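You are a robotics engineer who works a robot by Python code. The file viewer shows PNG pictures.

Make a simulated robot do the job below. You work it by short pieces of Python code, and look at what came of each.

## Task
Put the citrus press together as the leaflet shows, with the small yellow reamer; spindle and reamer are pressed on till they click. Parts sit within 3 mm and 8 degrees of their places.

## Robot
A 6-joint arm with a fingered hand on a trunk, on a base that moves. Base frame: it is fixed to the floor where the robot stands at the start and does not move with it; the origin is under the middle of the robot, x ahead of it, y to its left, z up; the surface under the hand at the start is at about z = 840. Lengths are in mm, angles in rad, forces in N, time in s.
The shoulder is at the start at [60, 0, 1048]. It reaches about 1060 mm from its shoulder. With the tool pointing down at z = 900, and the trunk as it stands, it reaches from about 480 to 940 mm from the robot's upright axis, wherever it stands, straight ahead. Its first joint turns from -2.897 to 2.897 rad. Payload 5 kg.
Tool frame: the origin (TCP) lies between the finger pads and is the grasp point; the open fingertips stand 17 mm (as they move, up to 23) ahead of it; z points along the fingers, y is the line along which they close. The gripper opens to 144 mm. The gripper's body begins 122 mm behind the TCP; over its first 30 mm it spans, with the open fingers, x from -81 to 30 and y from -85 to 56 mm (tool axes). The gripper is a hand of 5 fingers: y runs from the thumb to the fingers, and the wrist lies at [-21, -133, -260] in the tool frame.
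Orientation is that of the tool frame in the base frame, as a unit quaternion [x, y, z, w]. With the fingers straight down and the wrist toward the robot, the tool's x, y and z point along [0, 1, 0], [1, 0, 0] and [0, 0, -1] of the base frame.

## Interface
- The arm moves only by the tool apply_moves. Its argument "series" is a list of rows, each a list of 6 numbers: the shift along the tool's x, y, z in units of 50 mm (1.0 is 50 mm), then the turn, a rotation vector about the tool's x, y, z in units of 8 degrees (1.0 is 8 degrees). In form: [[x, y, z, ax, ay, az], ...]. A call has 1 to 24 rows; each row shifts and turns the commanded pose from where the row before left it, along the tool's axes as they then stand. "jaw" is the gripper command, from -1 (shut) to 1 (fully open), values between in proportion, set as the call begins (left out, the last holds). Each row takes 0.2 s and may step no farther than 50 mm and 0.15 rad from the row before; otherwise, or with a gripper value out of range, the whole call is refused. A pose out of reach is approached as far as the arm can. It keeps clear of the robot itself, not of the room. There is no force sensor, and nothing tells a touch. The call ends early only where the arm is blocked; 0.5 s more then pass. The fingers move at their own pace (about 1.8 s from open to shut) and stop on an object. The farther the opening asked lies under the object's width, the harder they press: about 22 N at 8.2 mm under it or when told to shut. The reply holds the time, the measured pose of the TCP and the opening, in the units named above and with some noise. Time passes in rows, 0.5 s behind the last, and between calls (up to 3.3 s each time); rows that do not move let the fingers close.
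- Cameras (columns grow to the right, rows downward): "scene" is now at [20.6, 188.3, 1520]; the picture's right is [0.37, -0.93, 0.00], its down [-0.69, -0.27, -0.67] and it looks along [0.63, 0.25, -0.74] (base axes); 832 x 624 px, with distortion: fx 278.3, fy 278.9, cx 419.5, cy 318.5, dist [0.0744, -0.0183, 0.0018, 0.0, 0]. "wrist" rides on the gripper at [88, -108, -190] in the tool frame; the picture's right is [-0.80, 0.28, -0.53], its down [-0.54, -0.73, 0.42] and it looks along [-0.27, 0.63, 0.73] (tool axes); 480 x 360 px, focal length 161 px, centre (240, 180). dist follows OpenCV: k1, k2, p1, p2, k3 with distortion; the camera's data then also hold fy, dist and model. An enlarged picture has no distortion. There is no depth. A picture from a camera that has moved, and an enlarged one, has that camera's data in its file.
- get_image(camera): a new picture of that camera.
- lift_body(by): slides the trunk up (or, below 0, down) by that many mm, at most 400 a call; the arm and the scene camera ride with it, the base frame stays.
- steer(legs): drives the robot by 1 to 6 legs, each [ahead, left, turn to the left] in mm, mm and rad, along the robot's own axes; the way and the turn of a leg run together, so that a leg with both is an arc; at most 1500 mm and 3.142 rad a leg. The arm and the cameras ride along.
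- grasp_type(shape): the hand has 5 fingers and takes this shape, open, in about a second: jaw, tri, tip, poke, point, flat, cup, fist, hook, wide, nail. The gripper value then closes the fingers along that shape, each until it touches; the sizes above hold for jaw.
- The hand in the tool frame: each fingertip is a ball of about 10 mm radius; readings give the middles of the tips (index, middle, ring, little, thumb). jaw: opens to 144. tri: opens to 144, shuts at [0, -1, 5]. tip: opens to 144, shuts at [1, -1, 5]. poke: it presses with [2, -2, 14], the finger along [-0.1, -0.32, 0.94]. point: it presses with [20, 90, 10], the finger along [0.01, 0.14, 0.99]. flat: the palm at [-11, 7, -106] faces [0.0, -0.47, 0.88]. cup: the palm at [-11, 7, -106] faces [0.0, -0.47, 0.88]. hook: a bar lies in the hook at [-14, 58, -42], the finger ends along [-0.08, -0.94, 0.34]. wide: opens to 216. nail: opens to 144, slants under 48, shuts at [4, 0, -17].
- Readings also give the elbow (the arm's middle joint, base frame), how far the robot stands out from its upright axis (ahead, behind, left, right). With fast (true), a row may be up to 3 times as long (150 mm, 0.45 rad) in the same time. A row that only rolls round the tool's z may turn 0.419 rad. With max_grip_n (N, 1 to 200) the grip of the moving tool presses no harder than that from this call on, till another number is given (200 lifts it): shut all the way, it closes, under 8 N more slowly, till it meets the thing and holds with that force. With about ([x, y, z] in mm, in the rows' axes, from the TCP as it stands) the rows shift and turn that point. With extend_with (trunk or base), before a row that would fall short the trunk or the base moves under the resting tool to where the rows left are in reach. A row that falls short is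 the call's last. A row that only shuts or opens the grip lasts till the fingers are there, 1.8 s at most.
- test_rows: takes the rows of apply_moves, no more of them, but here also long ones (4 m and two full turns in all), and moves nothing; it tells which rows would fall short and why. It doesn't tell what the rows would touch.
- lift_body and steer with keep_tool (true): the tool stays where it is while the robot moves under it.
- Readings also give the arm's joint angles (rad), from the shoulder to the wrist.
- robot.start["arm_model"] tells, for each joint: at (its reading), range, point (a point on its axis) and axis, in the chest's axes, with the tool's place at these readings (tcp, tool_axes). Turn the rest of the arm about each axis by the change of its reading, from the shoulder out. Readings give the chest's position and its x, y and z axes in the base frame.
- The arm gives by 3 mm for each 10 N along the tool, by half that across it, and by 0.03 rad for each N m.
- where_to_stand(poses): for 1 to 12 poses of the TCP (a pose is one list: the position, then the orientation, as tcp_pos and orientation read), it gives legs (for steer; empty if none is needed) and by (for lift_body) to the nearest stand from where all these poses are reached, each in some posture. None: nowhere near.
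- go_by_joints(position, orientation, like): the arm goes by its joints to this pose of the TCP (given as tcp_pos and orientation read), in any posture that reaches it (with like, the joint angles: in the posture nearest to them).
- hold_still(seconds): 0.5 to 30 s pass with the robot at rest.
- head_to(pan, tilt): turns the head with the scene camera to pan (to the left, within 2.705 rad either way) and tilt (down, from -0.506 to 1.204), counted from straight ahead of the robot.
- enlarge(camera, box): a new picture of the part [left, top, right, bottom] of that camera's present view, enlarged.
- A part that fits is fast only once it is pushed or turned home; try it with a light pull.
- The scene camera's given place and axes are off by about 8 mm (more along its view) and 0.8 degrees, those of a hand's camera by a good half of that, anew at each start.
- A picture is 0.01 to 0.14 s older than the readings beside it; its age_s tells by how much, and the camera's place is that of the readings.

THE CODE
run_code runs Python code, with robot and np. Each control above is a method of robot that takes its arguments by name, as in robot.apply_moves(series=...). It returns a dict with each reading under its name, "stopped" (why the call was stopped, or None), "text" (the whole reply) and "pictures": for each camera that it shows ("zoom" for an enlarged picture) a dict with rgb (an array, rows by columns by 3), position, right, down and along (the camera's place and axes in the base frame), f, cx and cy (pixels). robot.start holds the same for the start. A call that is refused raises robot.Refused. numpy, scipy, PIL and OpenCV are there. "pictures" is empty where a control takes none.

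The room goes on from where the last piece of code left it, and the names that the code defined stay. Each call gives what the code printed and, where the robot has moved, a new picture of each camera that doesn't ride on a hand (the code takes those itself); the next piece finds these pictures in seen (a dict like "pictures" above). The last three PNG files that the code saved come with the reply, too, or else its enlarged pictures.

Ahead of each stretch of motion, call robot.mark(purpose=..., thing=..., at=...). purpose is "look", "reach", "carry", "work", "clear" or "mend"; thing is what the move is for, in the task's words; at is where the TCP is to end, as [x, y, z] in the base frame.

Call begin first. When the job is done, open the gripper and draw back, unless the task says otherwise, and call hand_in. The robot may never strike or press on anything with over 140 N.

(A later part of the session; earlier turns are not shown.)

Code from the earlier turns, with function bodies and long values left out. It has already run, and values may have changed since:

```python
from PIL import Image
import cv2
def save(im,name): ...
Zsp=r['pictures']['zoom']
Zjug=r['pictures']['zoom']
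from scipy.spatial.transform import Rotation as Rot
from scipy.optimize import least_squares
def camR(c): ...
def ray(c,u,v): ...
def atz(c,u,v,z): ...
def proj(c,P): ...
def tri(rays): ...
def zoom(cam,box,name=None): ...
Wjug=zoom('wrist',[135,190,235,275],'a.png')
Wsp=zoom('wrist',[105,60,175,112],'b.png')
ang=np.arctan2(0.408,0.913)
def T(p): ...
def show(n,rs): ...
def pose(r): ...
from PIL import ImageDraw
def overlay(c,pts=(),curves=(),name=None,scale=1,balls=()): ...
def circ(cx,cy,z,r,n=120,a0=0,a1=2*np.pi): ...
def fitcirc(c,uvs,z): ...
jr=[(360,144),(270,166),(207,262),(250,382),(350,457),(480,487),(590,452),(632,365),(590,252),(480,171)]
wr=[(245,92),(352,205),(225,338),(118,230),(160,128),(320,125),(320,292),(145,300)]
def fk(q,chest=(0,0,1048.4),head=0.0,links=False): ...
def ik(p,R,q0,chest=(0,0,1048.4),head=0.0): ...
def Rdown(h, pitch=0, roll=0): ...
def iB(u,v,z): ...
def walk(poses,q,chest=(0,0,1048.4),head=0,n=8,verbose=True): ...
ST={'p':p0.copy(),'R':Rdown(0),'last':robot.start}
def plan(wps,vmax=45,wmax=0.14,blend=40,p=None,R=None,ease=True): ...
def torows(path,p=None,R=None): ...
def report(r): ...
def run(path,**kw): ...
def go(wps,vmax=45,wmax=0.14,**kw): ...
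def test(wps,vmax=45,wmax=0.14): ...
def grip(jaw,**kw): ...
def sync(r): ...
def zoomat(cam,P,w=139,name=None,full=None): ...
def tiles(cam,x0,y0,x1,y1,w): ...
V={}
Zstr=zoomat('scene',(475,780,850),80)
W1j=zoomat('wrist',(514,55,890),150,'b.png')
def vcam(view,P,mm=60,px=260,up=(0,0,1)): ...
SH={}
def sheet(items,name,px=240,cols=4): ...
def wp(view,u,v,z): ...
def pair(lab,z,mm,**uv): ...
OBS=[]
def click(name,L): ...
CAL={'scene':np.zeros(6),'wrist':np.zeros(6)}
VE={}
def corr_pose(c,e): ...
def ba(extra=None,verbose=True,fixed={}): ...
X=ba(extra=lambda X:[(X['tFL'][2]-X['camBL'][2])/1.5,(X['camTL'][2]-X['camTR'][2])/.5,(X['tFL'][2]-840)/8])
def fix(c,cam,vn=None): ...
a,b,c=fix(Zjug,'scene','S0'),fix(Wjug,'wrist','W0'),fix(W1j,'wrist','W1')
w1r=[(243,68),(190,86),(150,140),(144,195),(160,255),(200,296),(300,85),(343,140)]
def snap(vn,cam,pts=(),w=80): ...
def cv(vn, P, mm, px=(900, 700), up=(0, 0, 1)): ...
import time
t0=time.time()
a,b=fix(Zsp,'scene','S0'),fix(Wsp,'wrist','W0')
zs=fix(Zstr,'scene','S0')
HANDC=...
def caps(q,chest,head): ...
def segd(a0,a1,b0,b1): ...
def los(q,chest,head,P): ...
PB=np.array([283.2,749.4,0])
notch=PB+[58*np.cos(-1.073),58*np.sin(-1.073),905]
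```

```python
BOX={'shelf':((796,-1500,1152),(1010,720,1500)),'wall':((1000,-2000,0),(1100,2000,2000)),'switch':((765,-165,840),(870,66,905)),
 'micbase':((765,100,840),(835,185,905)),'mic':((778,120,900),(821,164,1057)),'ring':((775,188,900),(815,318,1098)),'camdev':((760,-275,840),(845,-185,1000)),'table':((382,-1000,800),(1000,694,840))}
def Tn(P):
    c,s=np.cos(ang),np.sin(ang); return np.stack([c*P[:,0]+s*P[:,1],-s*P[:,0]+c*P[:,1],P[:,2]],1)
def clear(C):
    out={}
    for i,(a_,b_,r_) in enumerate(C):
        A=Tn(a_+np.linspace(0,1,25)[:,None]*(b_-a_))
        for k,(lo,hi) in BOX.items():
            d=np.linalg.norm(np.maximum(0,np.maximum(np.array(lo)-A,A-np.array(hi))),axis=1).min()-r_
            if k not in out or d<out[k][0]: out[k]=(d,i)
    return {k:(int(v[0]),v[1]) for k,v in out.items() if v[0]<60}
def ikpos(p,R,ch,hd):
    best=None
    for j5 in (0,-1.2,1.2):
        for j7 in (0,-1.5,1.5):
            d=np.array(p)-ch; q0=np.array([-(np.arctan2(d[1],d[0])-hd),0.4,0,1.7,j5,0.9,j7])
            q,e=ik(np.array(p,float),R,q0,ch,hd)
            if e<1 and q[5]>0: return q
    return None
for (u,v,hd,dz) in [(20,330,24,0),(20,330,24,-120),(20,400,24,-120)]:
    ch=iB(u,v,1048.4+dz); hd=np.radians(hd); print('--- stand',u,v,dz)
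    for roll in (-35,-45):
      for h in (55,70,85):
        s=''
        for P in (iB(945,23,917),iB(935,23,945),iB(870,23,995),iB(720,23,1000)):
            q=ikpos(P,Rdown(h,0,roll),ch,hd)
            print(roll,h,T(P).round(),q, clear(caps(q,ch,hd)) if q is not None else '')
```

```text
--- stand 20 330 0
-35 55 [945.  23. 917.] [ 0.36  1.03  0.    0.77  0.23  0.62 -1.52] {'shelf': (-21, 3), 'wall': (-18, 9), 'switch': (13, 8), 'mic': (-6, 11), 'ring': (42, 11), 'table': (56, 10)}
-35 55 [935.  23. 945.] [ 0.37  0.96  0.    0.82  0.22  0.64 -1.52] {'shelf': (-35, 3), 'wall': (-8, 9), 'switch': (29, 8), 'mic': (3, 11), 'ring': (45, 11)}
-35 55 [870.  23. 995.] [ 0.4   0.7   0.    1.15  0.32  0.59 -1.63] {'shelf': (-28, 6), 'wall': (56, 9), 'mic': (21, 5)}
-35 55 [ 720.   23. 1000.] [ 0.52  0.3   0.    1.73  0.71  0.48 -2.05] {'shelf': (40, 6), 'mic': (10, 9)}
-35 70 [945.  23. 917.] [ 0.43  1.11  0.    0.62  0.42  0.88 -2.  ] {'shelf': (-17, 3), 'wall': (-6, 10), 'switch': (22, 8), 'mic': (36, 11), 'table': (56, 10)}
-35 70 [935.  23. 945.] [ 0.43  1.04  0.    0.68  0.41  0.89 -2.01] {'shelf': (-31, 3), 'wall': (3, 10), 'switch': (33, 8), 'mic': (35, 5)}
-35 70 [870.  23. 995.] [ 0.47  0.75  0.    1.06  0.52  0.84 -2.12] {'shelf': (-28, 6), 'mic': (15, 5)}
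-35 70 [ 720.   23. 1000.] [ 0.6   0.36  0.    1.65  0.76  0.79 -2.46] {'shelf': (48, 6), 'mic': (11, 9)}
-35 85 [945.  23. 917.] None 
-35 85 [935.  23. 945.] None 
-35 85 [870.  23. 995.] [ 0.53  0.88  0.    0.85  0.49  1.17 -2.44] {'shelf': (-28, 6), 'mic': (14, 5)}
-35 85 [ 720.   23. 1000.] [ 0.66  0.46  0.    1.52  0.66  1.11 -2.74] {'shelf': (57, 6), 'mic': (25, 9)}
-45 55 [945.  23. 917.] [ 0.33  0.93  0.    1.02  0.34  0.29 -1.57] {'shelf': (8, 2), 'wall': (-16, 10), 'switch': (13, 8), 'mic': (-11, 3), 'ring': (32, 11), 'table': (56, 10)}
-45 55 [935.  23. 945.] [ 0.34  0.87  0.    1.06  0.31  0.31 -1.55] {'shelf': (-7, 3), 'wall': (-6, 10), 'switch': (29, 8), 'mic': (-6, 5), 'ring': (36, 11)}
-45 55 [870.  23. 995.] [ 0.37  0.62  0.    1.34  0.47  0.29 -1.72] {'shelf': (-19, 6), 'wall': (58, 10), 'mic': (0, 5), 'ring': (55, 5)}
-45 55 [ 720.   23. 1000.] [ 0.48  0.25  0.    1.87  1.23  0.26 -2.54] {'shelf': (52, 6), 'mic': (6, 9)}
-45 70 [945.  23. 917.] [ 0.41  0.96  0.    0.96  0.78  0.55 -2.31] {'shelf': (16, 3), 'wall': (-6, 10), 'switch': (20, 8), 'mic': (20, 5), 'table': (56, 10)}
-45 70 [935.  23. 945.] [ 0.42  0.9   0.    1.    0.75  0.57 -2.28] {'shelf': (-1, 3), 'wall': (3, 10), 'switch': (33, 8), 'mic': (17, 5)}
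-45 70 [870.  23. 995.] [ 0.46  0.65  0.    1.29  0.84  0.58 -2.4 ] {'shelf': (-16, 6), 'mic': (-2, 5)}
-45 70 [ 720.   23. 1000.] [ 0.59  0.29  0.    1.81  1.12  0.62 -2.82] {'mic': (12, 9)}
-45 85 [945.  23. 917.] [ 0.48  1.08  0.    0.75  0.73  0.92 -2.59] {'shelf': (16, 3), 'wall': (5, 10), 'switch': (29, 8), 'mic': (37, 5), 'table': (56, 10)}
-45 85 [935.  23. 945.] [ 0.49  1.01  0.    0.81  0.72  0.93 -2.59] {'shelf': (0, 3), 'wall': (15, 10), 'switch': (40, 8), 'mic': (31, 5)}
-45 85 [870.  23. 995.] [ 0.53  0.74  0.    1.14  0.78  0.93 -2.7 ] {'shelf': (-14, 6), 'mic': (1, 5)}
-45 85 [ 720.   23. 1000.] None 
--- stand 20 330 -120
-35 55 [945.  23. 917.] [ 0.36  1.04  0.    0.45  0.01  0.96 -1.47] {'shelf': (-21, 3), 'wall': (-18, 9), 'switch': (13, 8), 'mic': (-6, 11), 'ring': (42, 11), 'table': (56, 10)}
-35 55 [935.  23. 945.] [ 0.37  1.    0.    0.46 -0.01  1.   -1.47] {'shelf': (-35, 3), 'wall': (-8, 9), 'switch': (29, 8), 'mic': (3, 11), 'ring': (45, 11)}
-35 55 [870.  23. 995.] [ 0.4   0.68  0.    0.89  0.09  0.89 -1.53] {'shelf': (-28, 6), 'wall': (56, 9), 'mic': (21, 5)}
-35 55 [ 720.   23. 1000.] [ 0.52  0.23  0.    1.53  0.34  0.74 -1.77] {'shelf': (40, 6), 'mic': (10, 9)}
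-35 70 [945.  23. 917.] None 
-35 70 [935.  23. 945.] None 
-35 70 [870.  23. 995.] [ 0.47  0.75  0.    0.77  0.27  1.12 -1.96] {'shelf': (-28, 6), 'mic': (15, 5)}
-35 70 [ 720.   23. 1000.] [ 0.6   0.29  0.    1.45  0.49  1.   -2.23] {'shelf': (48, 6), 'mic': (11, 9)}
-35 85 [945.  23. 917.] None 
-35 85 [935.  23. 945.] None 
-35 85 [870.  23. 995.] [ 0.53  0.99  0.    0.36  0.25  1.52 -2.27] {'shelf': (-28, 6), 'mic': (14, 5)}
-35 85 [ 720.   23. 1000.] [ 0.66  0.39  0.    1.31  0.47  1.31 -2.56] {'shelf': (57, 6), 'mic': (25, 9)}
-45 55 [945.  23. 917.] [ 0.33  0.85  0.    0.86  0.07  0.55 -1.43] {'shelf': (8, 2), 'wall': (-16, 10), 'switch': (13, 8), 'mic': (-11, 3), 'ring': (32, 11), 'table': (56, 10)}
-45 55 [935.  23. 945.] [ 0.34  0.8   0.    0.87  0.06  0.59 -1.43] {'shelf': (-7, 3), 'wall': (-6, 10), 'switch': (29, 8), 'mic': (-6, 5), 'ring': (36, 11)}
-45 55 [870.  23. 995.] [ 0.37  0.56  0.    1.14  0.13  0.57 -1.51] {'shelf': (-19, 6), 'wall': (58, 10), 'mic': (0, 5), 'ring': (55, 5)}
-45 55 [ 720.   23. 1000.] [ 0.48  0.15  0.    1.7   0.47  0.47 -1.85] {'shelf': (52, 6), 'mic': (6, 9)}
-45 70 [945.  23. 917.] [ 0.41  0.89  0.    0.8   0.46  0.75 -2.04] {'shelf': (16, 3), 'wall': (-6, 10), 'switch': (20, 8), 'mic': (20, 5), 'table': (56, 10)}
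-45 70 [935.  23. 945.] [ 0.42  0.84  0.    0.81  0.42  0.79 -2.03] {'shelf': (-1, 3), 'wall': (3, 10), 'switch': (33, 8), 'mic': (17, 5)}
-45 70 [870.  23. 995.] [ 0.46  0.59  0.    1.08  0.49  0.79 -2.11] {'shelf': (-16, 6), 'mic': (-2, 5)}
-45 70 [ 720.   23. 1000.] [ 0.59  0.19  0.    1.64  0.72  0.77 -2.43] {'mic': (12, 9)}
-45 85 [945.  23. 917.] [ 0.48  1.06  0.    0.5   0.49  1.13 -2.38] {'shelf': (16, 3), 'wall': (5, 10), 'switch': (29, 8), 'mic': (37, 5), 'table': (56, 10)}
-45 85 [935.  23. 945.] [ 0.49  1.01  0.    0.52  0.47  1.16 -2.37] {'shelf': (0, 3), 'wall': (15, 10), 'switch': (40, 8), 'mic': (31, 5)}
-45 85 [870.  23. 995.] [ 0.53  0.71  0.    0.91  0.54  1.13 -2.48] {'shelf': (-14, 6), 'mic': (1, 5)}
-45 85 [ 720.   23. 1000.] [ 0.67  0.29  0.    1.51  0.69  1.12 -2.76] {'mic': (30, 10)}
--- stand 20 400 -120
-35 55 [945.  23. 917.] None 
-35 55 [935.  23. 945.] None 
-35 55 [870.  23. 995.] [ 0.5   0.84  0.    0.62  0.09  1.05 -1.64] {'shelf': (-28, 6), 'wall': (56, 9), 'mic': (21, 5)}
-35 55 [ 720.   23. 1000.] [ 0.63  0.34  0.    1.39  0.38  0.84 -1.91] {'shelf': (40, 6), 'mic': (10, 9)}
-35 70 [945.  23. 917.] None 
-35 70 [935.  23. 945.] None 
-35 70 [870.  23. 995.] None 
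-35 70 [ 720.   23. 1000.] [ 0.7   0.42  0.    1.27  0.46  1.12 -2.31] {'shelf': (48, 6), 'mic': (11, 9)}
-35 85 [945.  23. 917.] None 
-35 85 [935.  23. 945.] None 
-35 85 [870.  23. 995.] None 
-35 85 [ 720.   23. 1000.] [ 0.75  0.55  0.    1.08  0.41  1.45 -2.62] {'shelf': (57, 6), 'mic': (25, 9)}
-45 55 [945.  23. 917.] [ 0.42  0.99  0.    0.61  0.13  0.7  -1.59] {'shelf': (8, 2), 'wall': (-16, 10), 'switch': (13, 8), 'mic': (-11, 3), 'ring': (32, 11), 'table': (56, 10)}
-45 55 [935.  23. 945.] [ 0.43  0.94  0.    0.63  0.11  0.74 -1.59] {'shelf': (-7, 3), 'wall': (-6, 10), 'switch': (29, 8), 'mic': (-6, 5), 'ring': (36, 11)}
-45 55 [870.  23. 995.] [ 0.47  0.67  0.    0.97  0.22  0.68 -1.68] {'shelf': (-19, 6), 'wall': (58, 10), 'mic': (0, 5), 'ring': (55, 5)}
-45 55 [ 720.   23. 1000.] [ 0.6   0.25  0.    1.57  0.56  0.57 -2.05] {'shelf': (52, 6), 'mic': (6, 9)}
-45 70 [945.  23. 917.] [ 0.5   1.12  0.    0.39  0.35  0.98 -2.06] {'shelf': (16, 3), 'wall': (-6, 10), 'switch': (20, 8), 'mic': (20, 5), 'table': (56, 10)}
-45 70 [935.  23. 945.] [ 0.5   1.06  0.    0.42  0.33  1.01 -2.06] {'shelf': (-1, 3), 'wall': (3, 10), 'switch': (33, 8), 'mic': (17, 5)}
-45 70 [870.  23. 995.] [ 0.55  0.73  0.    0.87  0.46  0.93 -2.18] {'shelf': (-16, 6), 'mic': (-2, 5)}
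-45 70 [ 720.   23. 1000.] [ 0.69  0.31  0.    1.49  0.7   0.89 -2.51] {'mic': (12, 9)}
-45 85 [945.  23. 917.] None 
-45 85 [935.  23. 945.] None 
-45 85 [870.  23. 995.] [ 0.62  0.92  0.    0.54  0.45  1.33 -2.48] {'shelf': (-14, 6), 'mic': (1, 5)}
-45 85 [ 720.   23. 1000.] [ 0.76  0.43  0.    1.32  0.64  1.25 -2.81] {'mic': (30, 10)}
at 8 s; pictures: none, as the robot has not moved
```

```python
for (u,v,hd,dz) in [(30,180,24,0),(30,180,24,-150),(30,100,24,-150)]:
    ch=iB(u,v,1048.4+dz); hd=np.radians(hd); print('--- stand',u,v,dz)
    for roll in (-60,):
      for h in (80,95):
        for P in (iB(945,23,917),iB(940,23,945),iB(880,0,995),iB(720,-30,1000)):
            q=ikpos(P,Rdown(h,0,roll),ch,hd)
            print(roll,h,T(P).round(),q, clear(caps(q,ch,hd)) if q is not None else '')
    for h in (70,90,110,130,150):
        q=ikpos(PB+[0,0,1000],Rdown(h,0,-60),ch,hd); print(' press h',h,q,None if q is None else round(los(q,ch,hd,PB+[0,0,924])))
    q=ikpos(PB+[0,0,965],Rdown(-12),ch,hd); print(' jug',q,los(q,ch,hd,notch),los(q,ch,hd,PB+[0,0,924]))
    for h,pi,ro in ((0,0,30),(10,0,35),(70,0,-35)):
        q=ikpos(iB(919,635,855),Rdown(h,pi,ro),ch,hd); print(' reamer',h,ro,q,None if q is None else clear(caps(q,ch,hd)))
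    q=ikpos(iB(757,530,860),Rdown(50),ch,hd); print(' strainer',q,None if q is None else clear(caps(q,ch,hd)))
S2c=fix(V['S2']['full'],'scene'); pp,RR=pose(ST['last'])
C=caps(np.array(ST['last']['joint angles']),(0,0,1048.4),0)
b=cv('S2',pp+[0,-60,150],620,(1000,750))
overlay(b,balls=[(a_+s*(b_-a_),r_) for a_,b_,r_ in C[2:] for s in (0,.5,1)],name='a.png')
```

```text
--- stand 30 180 0
-60 80 [945.  23. 917.] [0.24 0.75 0.   1.47 2.01 0.45 2.63] {'wall': (1, 10), 'switch': (20, 8), 'micbase': (45, 5), 'mic': (14, 5), 'table': (56, 10)}
-60 80 [940.  23. 945.] [0.24 0.69 0.   1.48 1.92 0.43 2.73] {'shelf': (47, 3), 'wall': (6, 10), 'switch': (40, 8), 'mic': (12, 5)}
-60 80 [880.   0. 995.] [0.3  0.49 0.   1.67 1.8  0.48 2.8 ] {'shelf': (12, 6), 'mic': (10, 5)}
-60 80 [ 720.  -30. 1000.] [0.48 0.16 0.   2.14 1.76 0.69 2.59] {'mic': (58, 9)}
-60 95 [945.  23. 917.] [0.33 0.81 0.   1.36 1.47 0.76 2.82] {'wall': (15, 10), 'switch': (21, 7), 'micbase': (41, 5), 'mic': (27, 5), 'table': (56, 10)}
-60 95 [940.  23. 945.] [0.34 0.76 0.   1.37 1.42 0.76 2.88] {'shelf': (46, 3), 'wall': (20, 10), 'switch': (47, 8), 'mic': (24, 5)}
-60 95 [880.   0. 995.] [0.41 0.57 0.   1.56 1.35 0.83 2.88] {'shelf': (15, 6), 'mic': (23, 9)}
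-60 95 [ 720.  -30. 1000.] [0.6  0.25 0.   2.01 1.32 1.02 2.63] {}
 press h 70 [-1.1   0.33  0.    1.91 -1.79  1.17  0.56] -62
 press h 90 [-1.01  0.14  0.    2.16 -2.04  0.78  0.8 ] -29
 press h 110 [-0.83  0.02  0.    2.31 -2.79  0.44  1.43] -37
 press h 130 [-0.59  0.01  0.    2.32  2.1   0.56  2.43] -22
 press h 150 [-0.39  0.12  0.    2.19  1.39  0.99  2.58] -16
 jug [-0.91  0.43  0.    1.56 -1.11  1.45  1.39] -20.240643954559005 -12.553622989525032
 reamer 0 30 [-0.53  1.19  0.    0.67 -0.66  0.66  1.27] {'shelf': (46, 2), 'wall': (-1, 9), 'table': (-4, 10)}
 reamer 10 35 [-0.46  1.14  0.    0.79 -0.22  0.42  0.9 ] {'shelf': (51, 2), 'wall': (-8, 9), 'table': (-4, 10)}
 reamer 70 -35 None None
 strainer [-0.46  0.67  0.    1.45 -0.12  0.43 -0.1 ] {'table': (0, 10)}
--- stand 30 180 -150
-60 80 [945.  23. 917.] [ 0.24  0.57  0.    1.37  1.27  0.39 -2.84] {'wall': (1, 10), 'switch': (20, 8), 'micbase': (45, 5), 'mic': (14, 5), 'table': (56, 10)}
-60 80 [940.  23. 945.] [ 0.24  0.53  0.    1.35  1.13  0.41 -2.7 ] {'shelf': (47, 3), 'wall': (6, 10), 'switch': (40, 8), 'mic': (12, 5)}
-60 80 [880.   0. 995.] [ 0.3   0.35  0.    1.49  1.05  0.49 -2.68] {'shelf': (12, 6), 'mic': (10, 5)}
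-60 80 [ 720.  -30. 1000.] [ 0.48 -0.03  0.    1.95  1.19  0.66 -2.99] {'mic': (58, 9)}
-60 95 [945.  23. 917.] None 
-60 95 [940.  23. 945.] [ 0.34  0.61  0.    1.23  1.04  0.8  -2.95] {'shelf': (46, 3), 'wall': (20, 10), 'switch': (47, 8), 'mic': (24, 5)}
-60 95 [880.   0. 995.] [ 0.41  0.44  0.    1.37  0.99  0.89 -2.96] {'shelf': (15, 6), 'mic': (23, 9)}
-60 95 [ 720.  -30. 1000.] None 
 press h 70 [-1.1   0.16  0.    1.73 -1.62  1.26  0.14] -51
 press h 90 [-1.01 -0.05  0.    1.97 -1.55  0.77  0.19] -52
 press h 110 [-0.83 -0.19  0.    2.11 -1.25  0.2  -0.02] -22
 press h 130 [-0.59 -0.2   0.    2.13  1.23  0.44 -2.84] 4
 press h 150 None None
 jug [-0.91  0.36  0.    1.28 -1.21  1.8   1.02] -22.43223230745599 -12.361683461963679
 reamer 0 30 [-0.53  1.18  0.    0.32 -0.61  1.05  0.94] {'shelf': (46, 2), 'wall': (-1, 9), 'table': (-4, 10)}
 reamer 10 35 [-0.46  1.03  0.    0.61 -0.26  0.75  0.76] {'shelf': (51, 2), 'wall': (-8, 9), 'table': (-4, 10)}
 reamer 70 -35 None None
 strainer [-0.46  0.53  0.    1.29 -0.21  0.78 -0.2 ] {'table': (0, 10)}
--- stand 30 100 -150
-60 80 [945.  23. 917.] [ 0.11  0.53  0.    1.43  1.36  0.25 -2.81] {'wall': (1, 10), 'switch': (20, 8), 'micbase': (45, 5), 'mic': (14, 5), 'table': (56, 10)}
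-60 80 [940.  23. 945.] [ 0.11  0.49  0.    1.42  1.13  0.26 -2.59] {'shelf': (47, 3), 'wall': (6, 10), 'switch': (40, 8), 'mic': (12, 5)}
-60 80 [880.   0. 995.] [ 0.16  0.3   0.    1.57  1.03  0.34 -2.54] {'shelf': (12, 6), 'mic': (10, 5)}
-60 80 [ 720.  -30. 1000.] [ 0.3  -0.12  0.    2.04  1.23  0.46 -2.87] {'mic': (58, 9)}
-60 95 [945.  23. 917.] [ 0.21  0.58  0.    1.36  1.2   0.64 -3.  ] {'wall': (15, 10), 'switch': (21, 7), 'micbase': (41, 5), 'mic': (27, 5), 'table': (56, 10)}
-60 95 [940.  23. 945.] [ 0.21  0.54  0.    1.34  1.12  0.66 -2.91] {'shelf': (46, 3), 'wall': (20, 10), 'switch': (47, 8), 'mic': (24, 5)}
-60 95 [880.   0. 995.] [ 0.28  0.36  0.    1.49  1.05  0.74 -2.9 ] {'shelf': (15, 6), 'mic': (23, 9)}
-60 95 [ 720.  -30. 1000.] None 
 press h 70 [-1.16  0.37  0.    1.46 -1.61  1.35  0.06] -59
 press h 90 [-1.1   0.14  0.    1.76 -1.54  0.87  0.15] -52
 press h 110 [-0.95 -0.02  0.    1.94 -1.39  0.34  0.1 ] -35
 press h 130 [-0.75 -0.06  0.    1.99  1.22  0.27 -2.68] 5
 press h 150 None None
 jug [-0.98  0.59  0.    0.94 -1.3   1.99  0.92] -48.62763043862576 -36.88053844013633
 reamer 0 30 None None
 reamer 10 35 None None
 reamer 70 -35 None None
 strainer [-0.57  0.66  0.    1.08 -0.33  0.88 -0.07] {'table': (0, 10)}
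at 8 s; pictures: a.png
```

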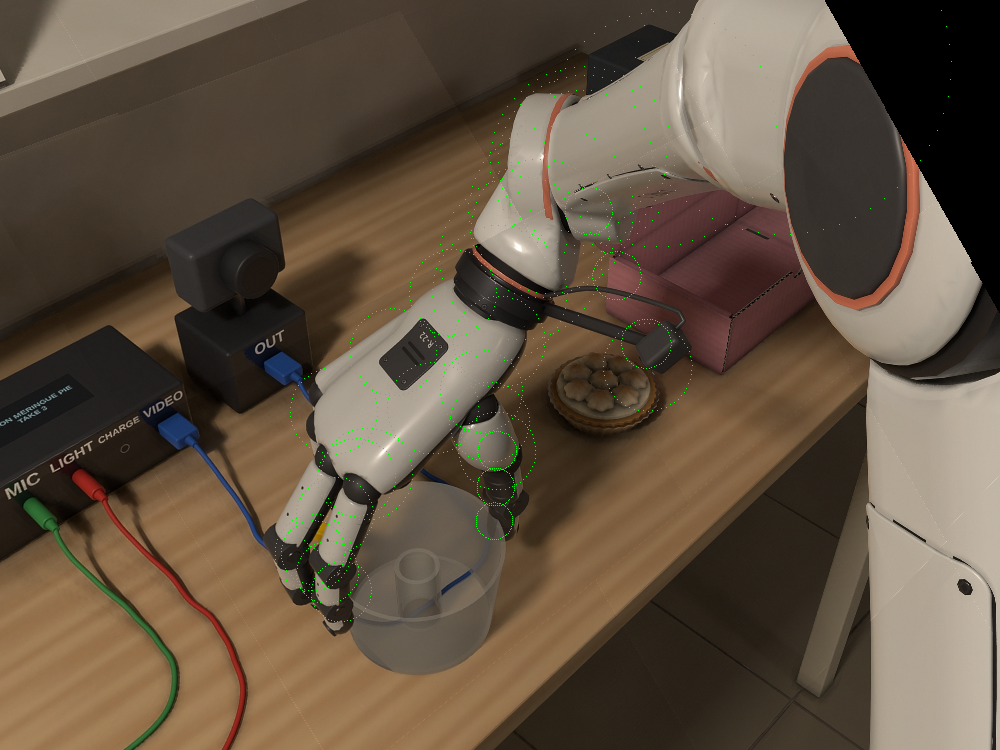

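```python
robot.mark(purpose='carry',thing='jug',at=[517,58,1030])
r=go([((517.3,58.6,925),None,15),((517.3,58.6,1030),None)],vmax=35)
print(r['fingertips'])
def snap(vn,cam,regions=()):
    full=robot.get_image(camera=cam)['pictures'][cam]
    V[vn]=dict(full=full,cam=cam,tiles=[],tool=pose(ST['last']),rd=ST['last'])
    for P,mm in regions: more(vn,P,mm)
    return V[vn]
def more(vn,P,mm):
    v=V[vn]; cam=v['cam']; c=fix(v['full'],cam); H,W=c['rgb'].shape[:2]
    n=np.array(P,float)-c['position']; n/=np.linalg.norm(n); a=np.cross(n,[0,0,1.]); a/=np.linalg.norm(a); b=np.cross(n,a)
    q=proj(c,[np.array(P)+mm/2*(i*a+j*b) for i in (-1,1) for j in (-1,1)])
    x0,y0=np.maximum(q.min(0)-2,0); x1,y1=np.minimum(q.max(0)+2,[W,H]); w=80 if cam=='wrist' else 138; h=int(w*.75)
    if x1<=x0 or y1<=y0: return
    def span(a0,a1,s,M):
        if a1-a0<=s: return [np.clip((a0+a1-s)/2,0,M-s)]
        return np.linspace(a0,a1-s,int(np.ceil((a1-a0-s)/(s*0.85)))+1)
    for t in span(y0,y1,h,H):
        for l in span(x0,x1,w,W): v['tiles'].append(zoom(cam,[l,t,l+w,t+h]))
pp,RR=pose(r)
snap('W3','wrist',[(pp+[0,0,-25],200),(PB+[0,0,900],160)]); snap('S3','scene',[(pp+[0,0,-25],220)])
save(cv('W3',pp+[0,0,-25],200)['rgb'],'a.png'); save(cv('S3',pp+[0,0,-25],220)['rgb'],'b.png')
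```

```text
t 9.8 tcp [ 516.7   58.7 1031.7] dp [-0.6  0.1  1.7] drot(deg,world) [-0.01  0.11 -0.24] open 111.9 stopped None
   q [0.14, 0.185, 0.0, 1.717, 0.054, 1.792, -2.573] chest [0.9, 0.7, 1048.6]
[[11.8, 66.0, 5.8], [-12.8, 67.1, 5.9], [-35.4, -5.8, -92.9], [-52.8, -7.4, -99.8], [-0.2, -66.7, 2.9]]
at 10 s; pictures: scene, a.png, b.png
```

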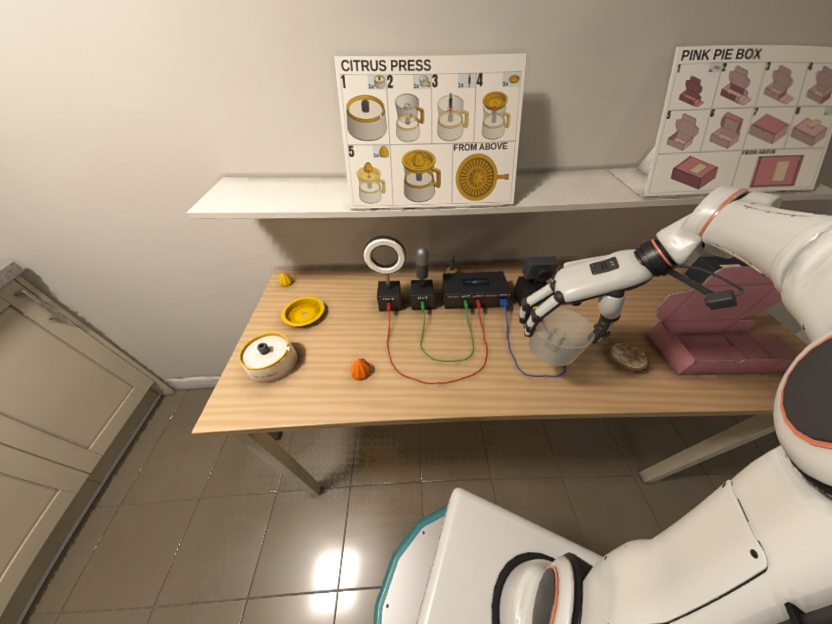

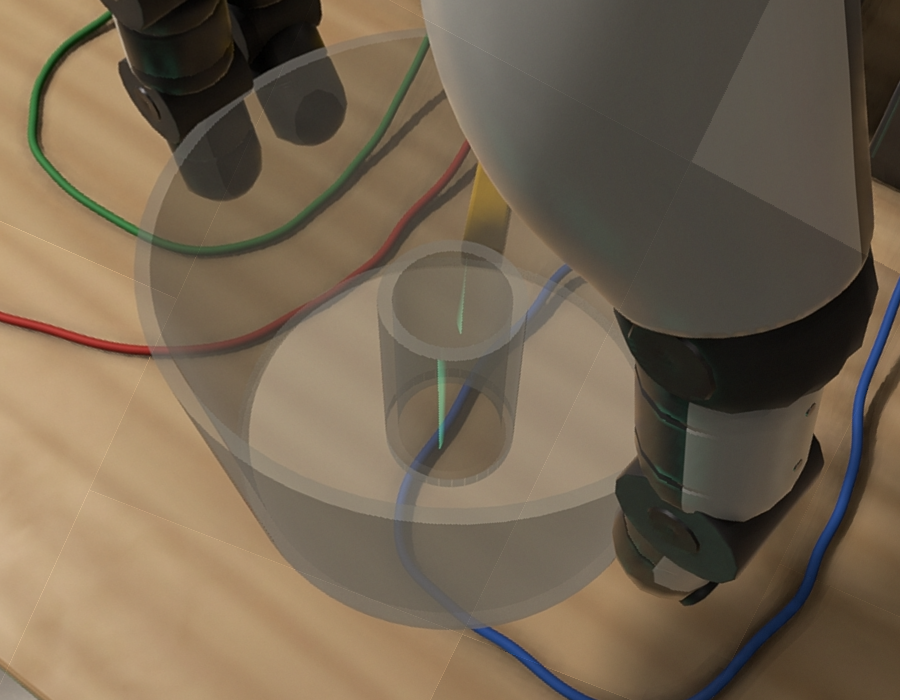

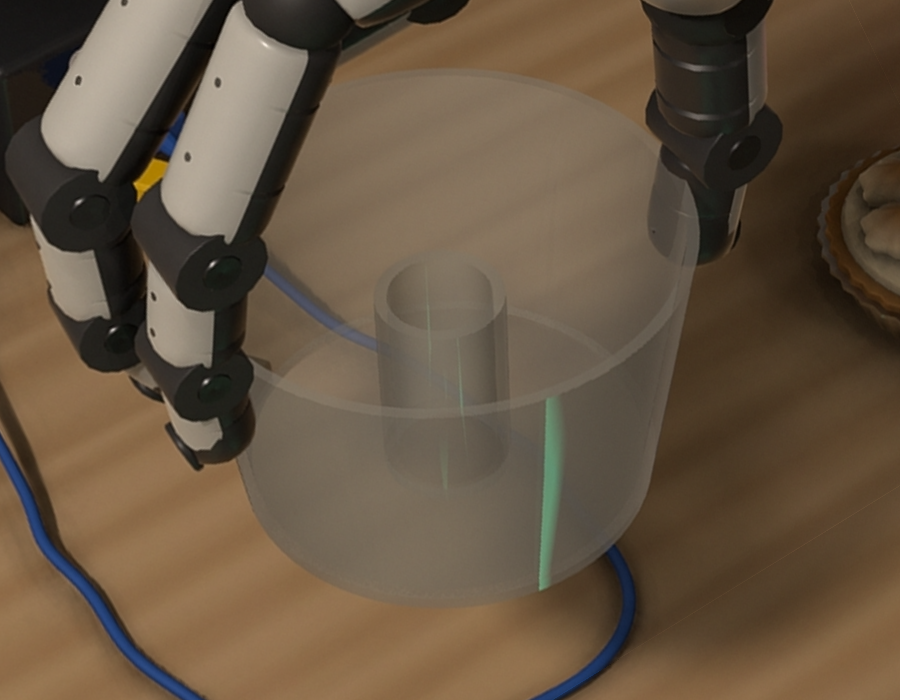

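```python
th=0.42; d=iB(30,330,0)[:2]
al=(th/(2*np.sin(th/2)))*np.array([[np.cos(th/2),np.sin(th/2)],[-np.sin(th/2),np.cos(th/2)]])@d; print(al)
robot.mark(purpose='carry',thing='jug',at=[340,578,1031])
r=robot.steer(legs=[[float(al[0]),float(al[1]),th]]); print(r['text']); sync(r)
pp,RR=pose(r)
snap('S4','scene',[(PB+[0,0,890],170),(iB(757,530,850),170),(iB(919,635,860),80),(iB(945,23,900),130),(pp+[0,0,-25],200),(X['tFL'],60),(X['shFLt'],60),(X['leafBL'],60),(X['orange'],60),(X['mic'],60),(X['P'],60),(X['U'],120)])
snap('W4','wrist',[(PB+[0,0,890],170),(iB(757,530,850),170),(iB(919,635,860),80),(pp+[0,0,-25],200),(X['tFL'],60),(X['shFLt'],60),(X['leafBL'],60),(X['orange'],60)])
save(cv2.resize(V['W4']['full']['rgb'],None,fx=2,fy=2,interpolation=cv2.INTER_CUBIC),'a.png')
save(cv('S4',PB+[0,0,890],170)['rgb'],'b.png'); save(cv('W4',PB+[0,0,890],170)['rgb'],'c.png')
```

```text
[-39.83 331.42]
time_s: 12.0
tcp_pos: [341.4, 581.3, 1032.1]
orientation: [-0.291, 0.957, 0.0, -0.001]
opening: 111.9
shape: tri
fingertips: [[11.8, 66.0, 5.8], [-12.8, 67.1, 5.9], [-35.4, -5.8, -92.9], [-52.8, -7.4, -99.8], [-0.2, -66.7, 2.9]]
joint angles: [0.14, 0.185, 0.0, 1.717, 0.052, 1.792, -2.573]
elbow: [45.4, 372.2, 1389.1]
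trunk travel left (down, up): [-457.0, 133.0]
robot x, y, heading: [-111.2, 318.4, 0.421]
stands out: [629.0, 319.0, 319.0, 319.0]
chest position: [-106.8, 319.8, 1047.3]
chest axes: [[0.9134, 0.4071, -0.0011], [-0.4071, 0.9134, 0.0], [0.0009, 0.0005, 1.0]]
head pan, tilt: [0.377, 0.831]
at 12 s; pictures: scene, a.png, b.png, c.png
```

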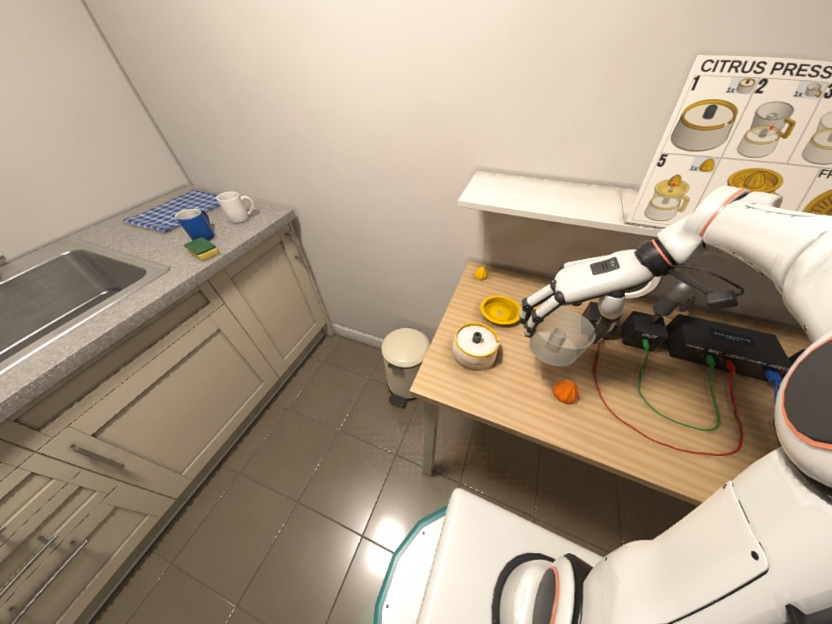

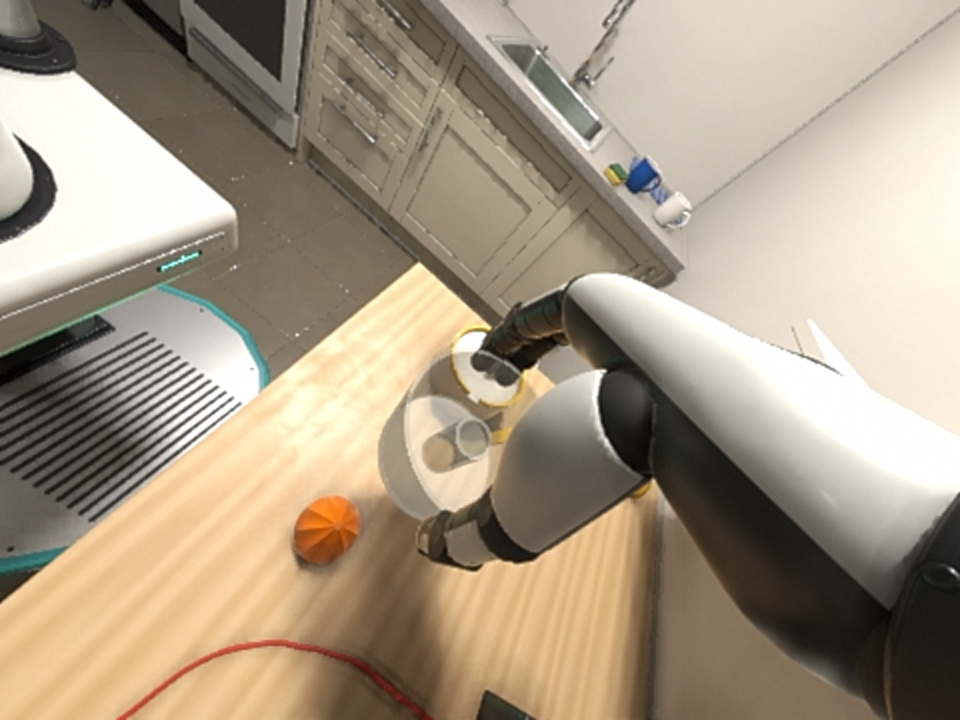

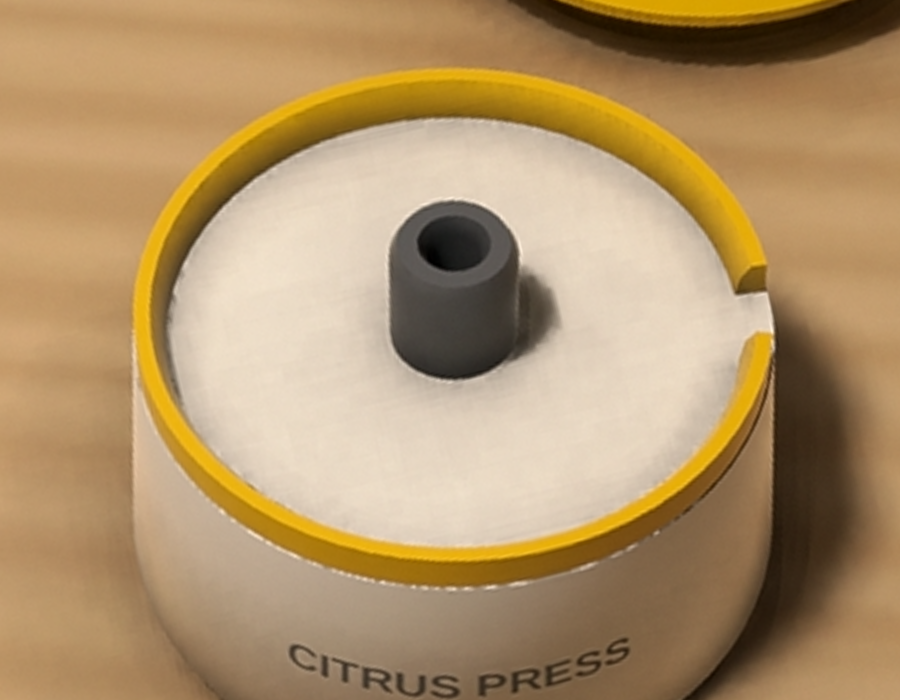

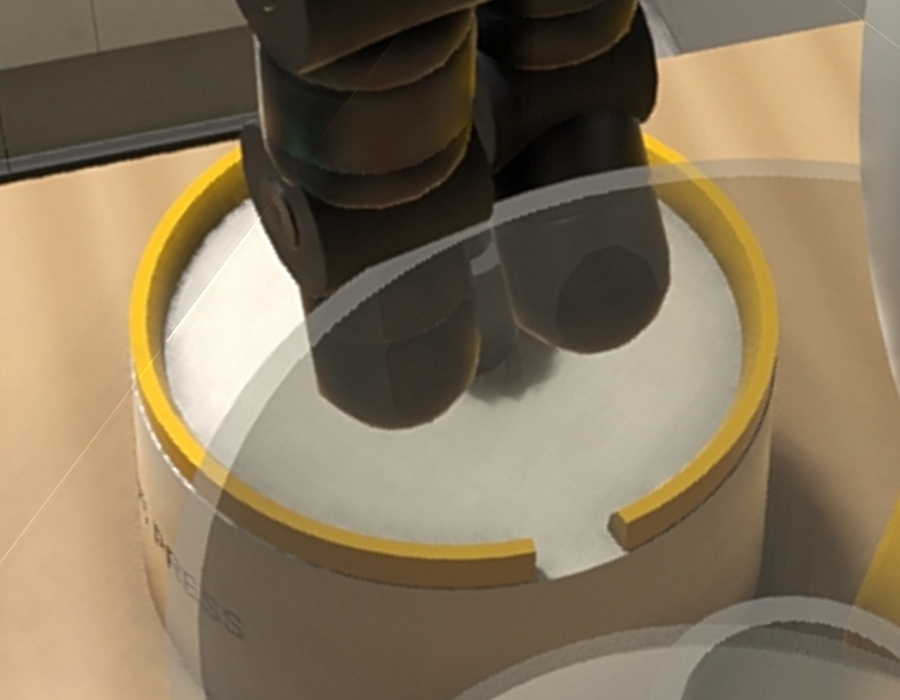

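```python
def sheet(items,name,px=240,cols=4):
    rows=int(np.ceil(len(items)/cols)); im=Image.new('RGB',(cols*px,rows*px)); d=ImageDraw.Draw(im); L=[]
    for i,(lab,vn,P,mm) in enumerate(items):
        vc=cv(vn,P,mm,px); vc['Rc']=camR(fix(V[vn]['full'],V[vn]['cam'],vn)); x,y=(i%cols)*px,(i//cols)*px
        im.paste(Image.fromarray(vc['rgb']),(x,y)); d.text((x+3,y+2),lab+' '+vn,fill=(255,0,255)); d.rectangle([x,y,x+px,y+px],outline=(0,0,0)); L.append((lab,vn,vc,x,y))
    im.save(name); SH[name]=(L,px,cols)
def click(name,L):
    items,px,cols=SH[name]
    for lab,x,y in L:
        _,vn,vc,x0,y0=items[int(y//px)*cols+int(x//px)]
        o,d=ray(vc,x-x0,y-y0); OBS.append((lab,vn,vc['Rc']@d))
it=[(l,v,X[l],50) for l,v in [('tFL','S4'),('tFL','W4'),('shFLt','S4'),('shFLt','W4'),('leafBL','S4'),('hub','S4'),('orange','S4'),('orange','W4'),('yel','S4')]]+[('str',v,iB(757,530,842),60) for v in ('S0','S4','W1')]
sheet(it,'a.png')
sheet([('notch',v,notch,45) for v in ('S0','S4','W1','W4')],'b.png',px=440,cols=2)
```

```text
at 12 s; pictures: a.png, b.png
```

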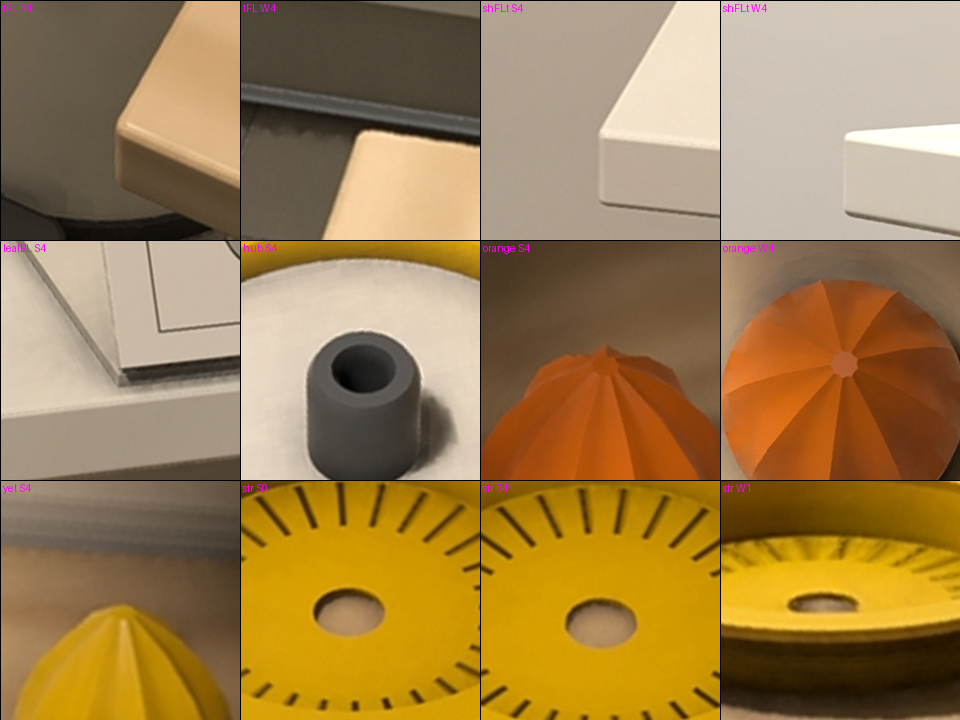

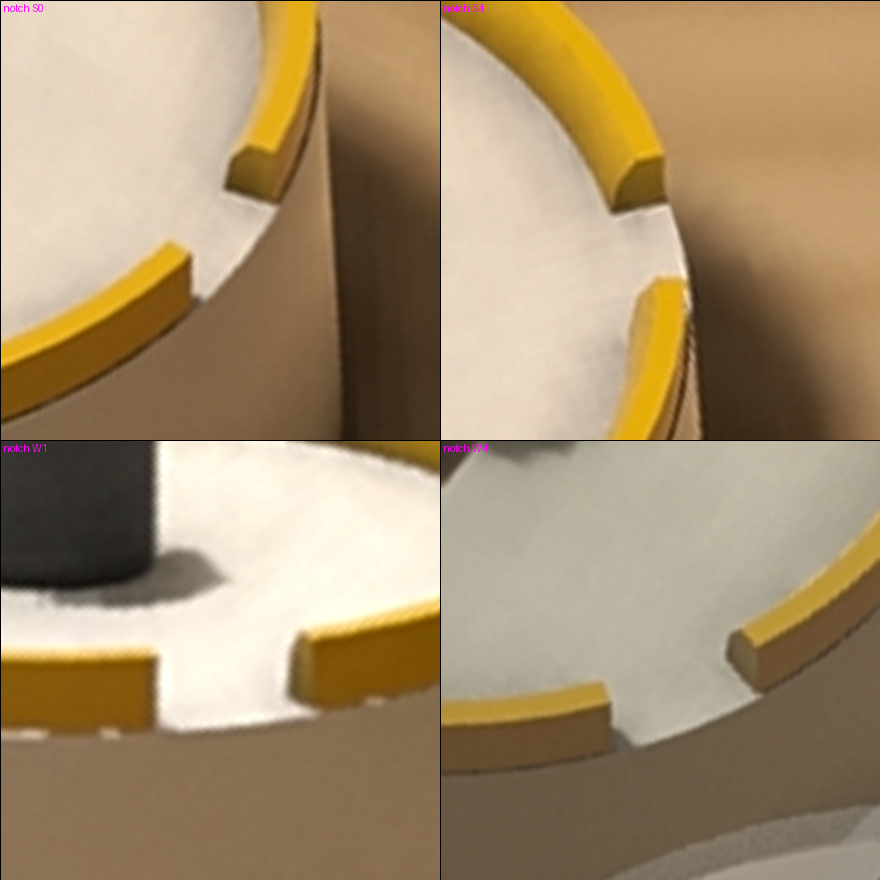

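```python
click('a.png',[('tFL',119,128),('tFL',360,132),('shFLt',601,134),('shFLt',846,134),('shFLb',601,204),('shFLb',846,213),('leafBL',119,368),('leafIn',160,332),('hub',363,368),('orange',605,365),('orange',844,364),('yel',120,611),('str',349,612),('str',601,623),('str',823,604)])
click('b.png',[('nA',191,254),('nA',685,280),('nA',158,656),('nA',611,703),('nB',274,152),('nB',663,156),('nB',311,637),('nB',758,645),('nBb',277,203),('nBb',665,202),('nBb',312,705),('nBb',760,692),('nBi',225,188),('nBi',612,212),('nBi',291,697),('nBi',727,660)])
ex=lambda X:[(X['tFL'][2]-X['camBL'][2])/1.5,(X['camTL'][2]-X['camTR'][2])/.5,(X['tFL'][2]-840)/8,(X['nA'][2]-X['nB'][2])/.3,(X['str'][2]-X['camBL'][2]-2)/1.5]
X=ba(extra=ex)
for k in ('nA','nB','nBb','nBi'):
    d=X[k]-X['hub']; print(k,np.degrees(np.arctan2(d[1],d[0])),np.hypot(d[0],d[1]),X[k][2])
print(VE)
```

```text
cost 13.9
scene [-2.88 -0.97  8.88 -2.4  13.11  5.46] sd [1.35 3.13 3.23 2.39 1.59 1.46]
wrist [ 2.38 -3.57  4.18  1.15  3.37 -0.58] sd [2.29 2.   3.15 2.13 2.33 1.73]
       P [583.47 551.84 895.11] T [757.84 265.77 895.11] sd [1.3  1.52 4.38]
       U [793.79 100.93 893.  ] T [ 765.89 -231.71  893.  ] sd [1.81 1.13 4.45]
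   camBL [774.78 138.24 838.98] T [ 763.76 -189.9   838.98] sd [1.64 1.17 4.4 ]
   camTL [778.15 139.18 904.46] T [ 767.23 -190.41  904.46] sd [1.61 1.12 4.39]
   camTR [812.58  64.46 904.52] T [ 768.17 -272.68  904.52] sd [1.82 1.17 4.4 ]
     hub [283.69 748.19 923.  ] T [564.27 567.34 923.  ] sd [1.29 1.33 4.28]
  leafBL [ 600.46  623.08 1172.63] T [ 802.42  323.88 1172.63] sd [1.46 1.48 4.31]
  leafIn [ 606.5   615.57 1178.81] T [ 804.87  314.56 1178.81] sd [1.46 1.47 4.31]
     mic [ 671.19  455.1  1055.39] T [ 798.46  141.66 1055.39] sd [1.85 1.84 4.43]
      nA [305.77 693.05 905.74] T [561.92 507.99 905.74] sd [1.17 1.17 4.25]
      nB [320.22 701.5  905.76] T [578.57 509.81 905.76] sd [1.18 1.19 4.25]
     nBb [320.48 701.21 898.43] T [578.68 509.44 898.43] sd [1.19 1.22 4.28]
     nBi [317.11 705.84 897.86] T [577.49 515.04 897.86] sd [1.19 1.23 4.28]
  orange [352.45 507.27 891.54] T [528.75 319.33 891.54] sd [0.97 0.97 4.23]
    ring [ 614.81  550.83 1033.76] T [ 786.05  252.06 1033.76] sd [1.47 1.61 4.38]
   shFLb [ 432.86  980.63 1150.4 ] T [ 795.28  718.7  1150.4 ] sd [1.67 1.91 4.37]
   shFLt [ 432.72  980.51 1167.01] T [ 795.11  718.64 1167.01] sd [1.68 1.93 4.36]
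     str [470.94 789.88 840.74] T [752.23 529.01 840.74] sd [1.45 1.52 4.38]
     tFL [ 66.46 788.17 837.62] T [382.24 692.47 837.62] sd [1.35 1.37 4.25]
    tube [517.15  58.59 891.37] T [ 496.05 -157.5   891.37] sd [0.81 0.81 4.25]
     yel [580.55 953.72 880.95] T [919.15 633.87 880.95] sd [1.8  1.98 4.52]
[('ring', 'S0', np.float64(1.8)), ('camBL', 'W1', np.float64(0.8)), ('camTR', 'S0', np.float64(0.9))]
nA -68.18263222508928 59.4006162351812 905.7431924250698
nB -51.962430751342744 59.28317737102882 905.7638205499829
nBb -51.93890159362908 59.67254884892989 898.4280016486298
nBi -51.72677685429327 53.9515713305791 897.8582877160229
{'S0': array([-0.09,  0.12,  0.05,  0.3 ,  0.17,  0.06]), 'W0': array([ 0.12, -0.03, -0.02, -0.2 , -0.32,  0.12]), 'W1': array([-0.06,  0.16,  0.15,  1.17,  0.56, -0.36]), 'S4': array([ 0.08, -0.12, -0.03, -0.31, -0.14, -0.04]), 'W4': array([-0.01, -0.2 , -0.08, -0.72, -0.03,  0.2 ])}
at 12 s; pictures: none, as the robot has not moved
```

```python
pp,RR=V['W4']['tool']
A4=cv('W4',pp+[0,0,-25],190,(950,800)); B4=cv('S4',pp+[0,0,-25],190,(950,800))
def enh(im,lo=1,hi=99,g=1.0):
    a=im.astype(float); l,h=np.percentile(a,[lo,hi]); return (np.clip((a-l)/(h-l),0,1)**g*255).astype(np.uint8)
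save(enh(A4['rgb']),'a.png'); save(enh(B4['rgb']),'b.png')
```

```text
at 12 s; pictures: a.png, b.png
```

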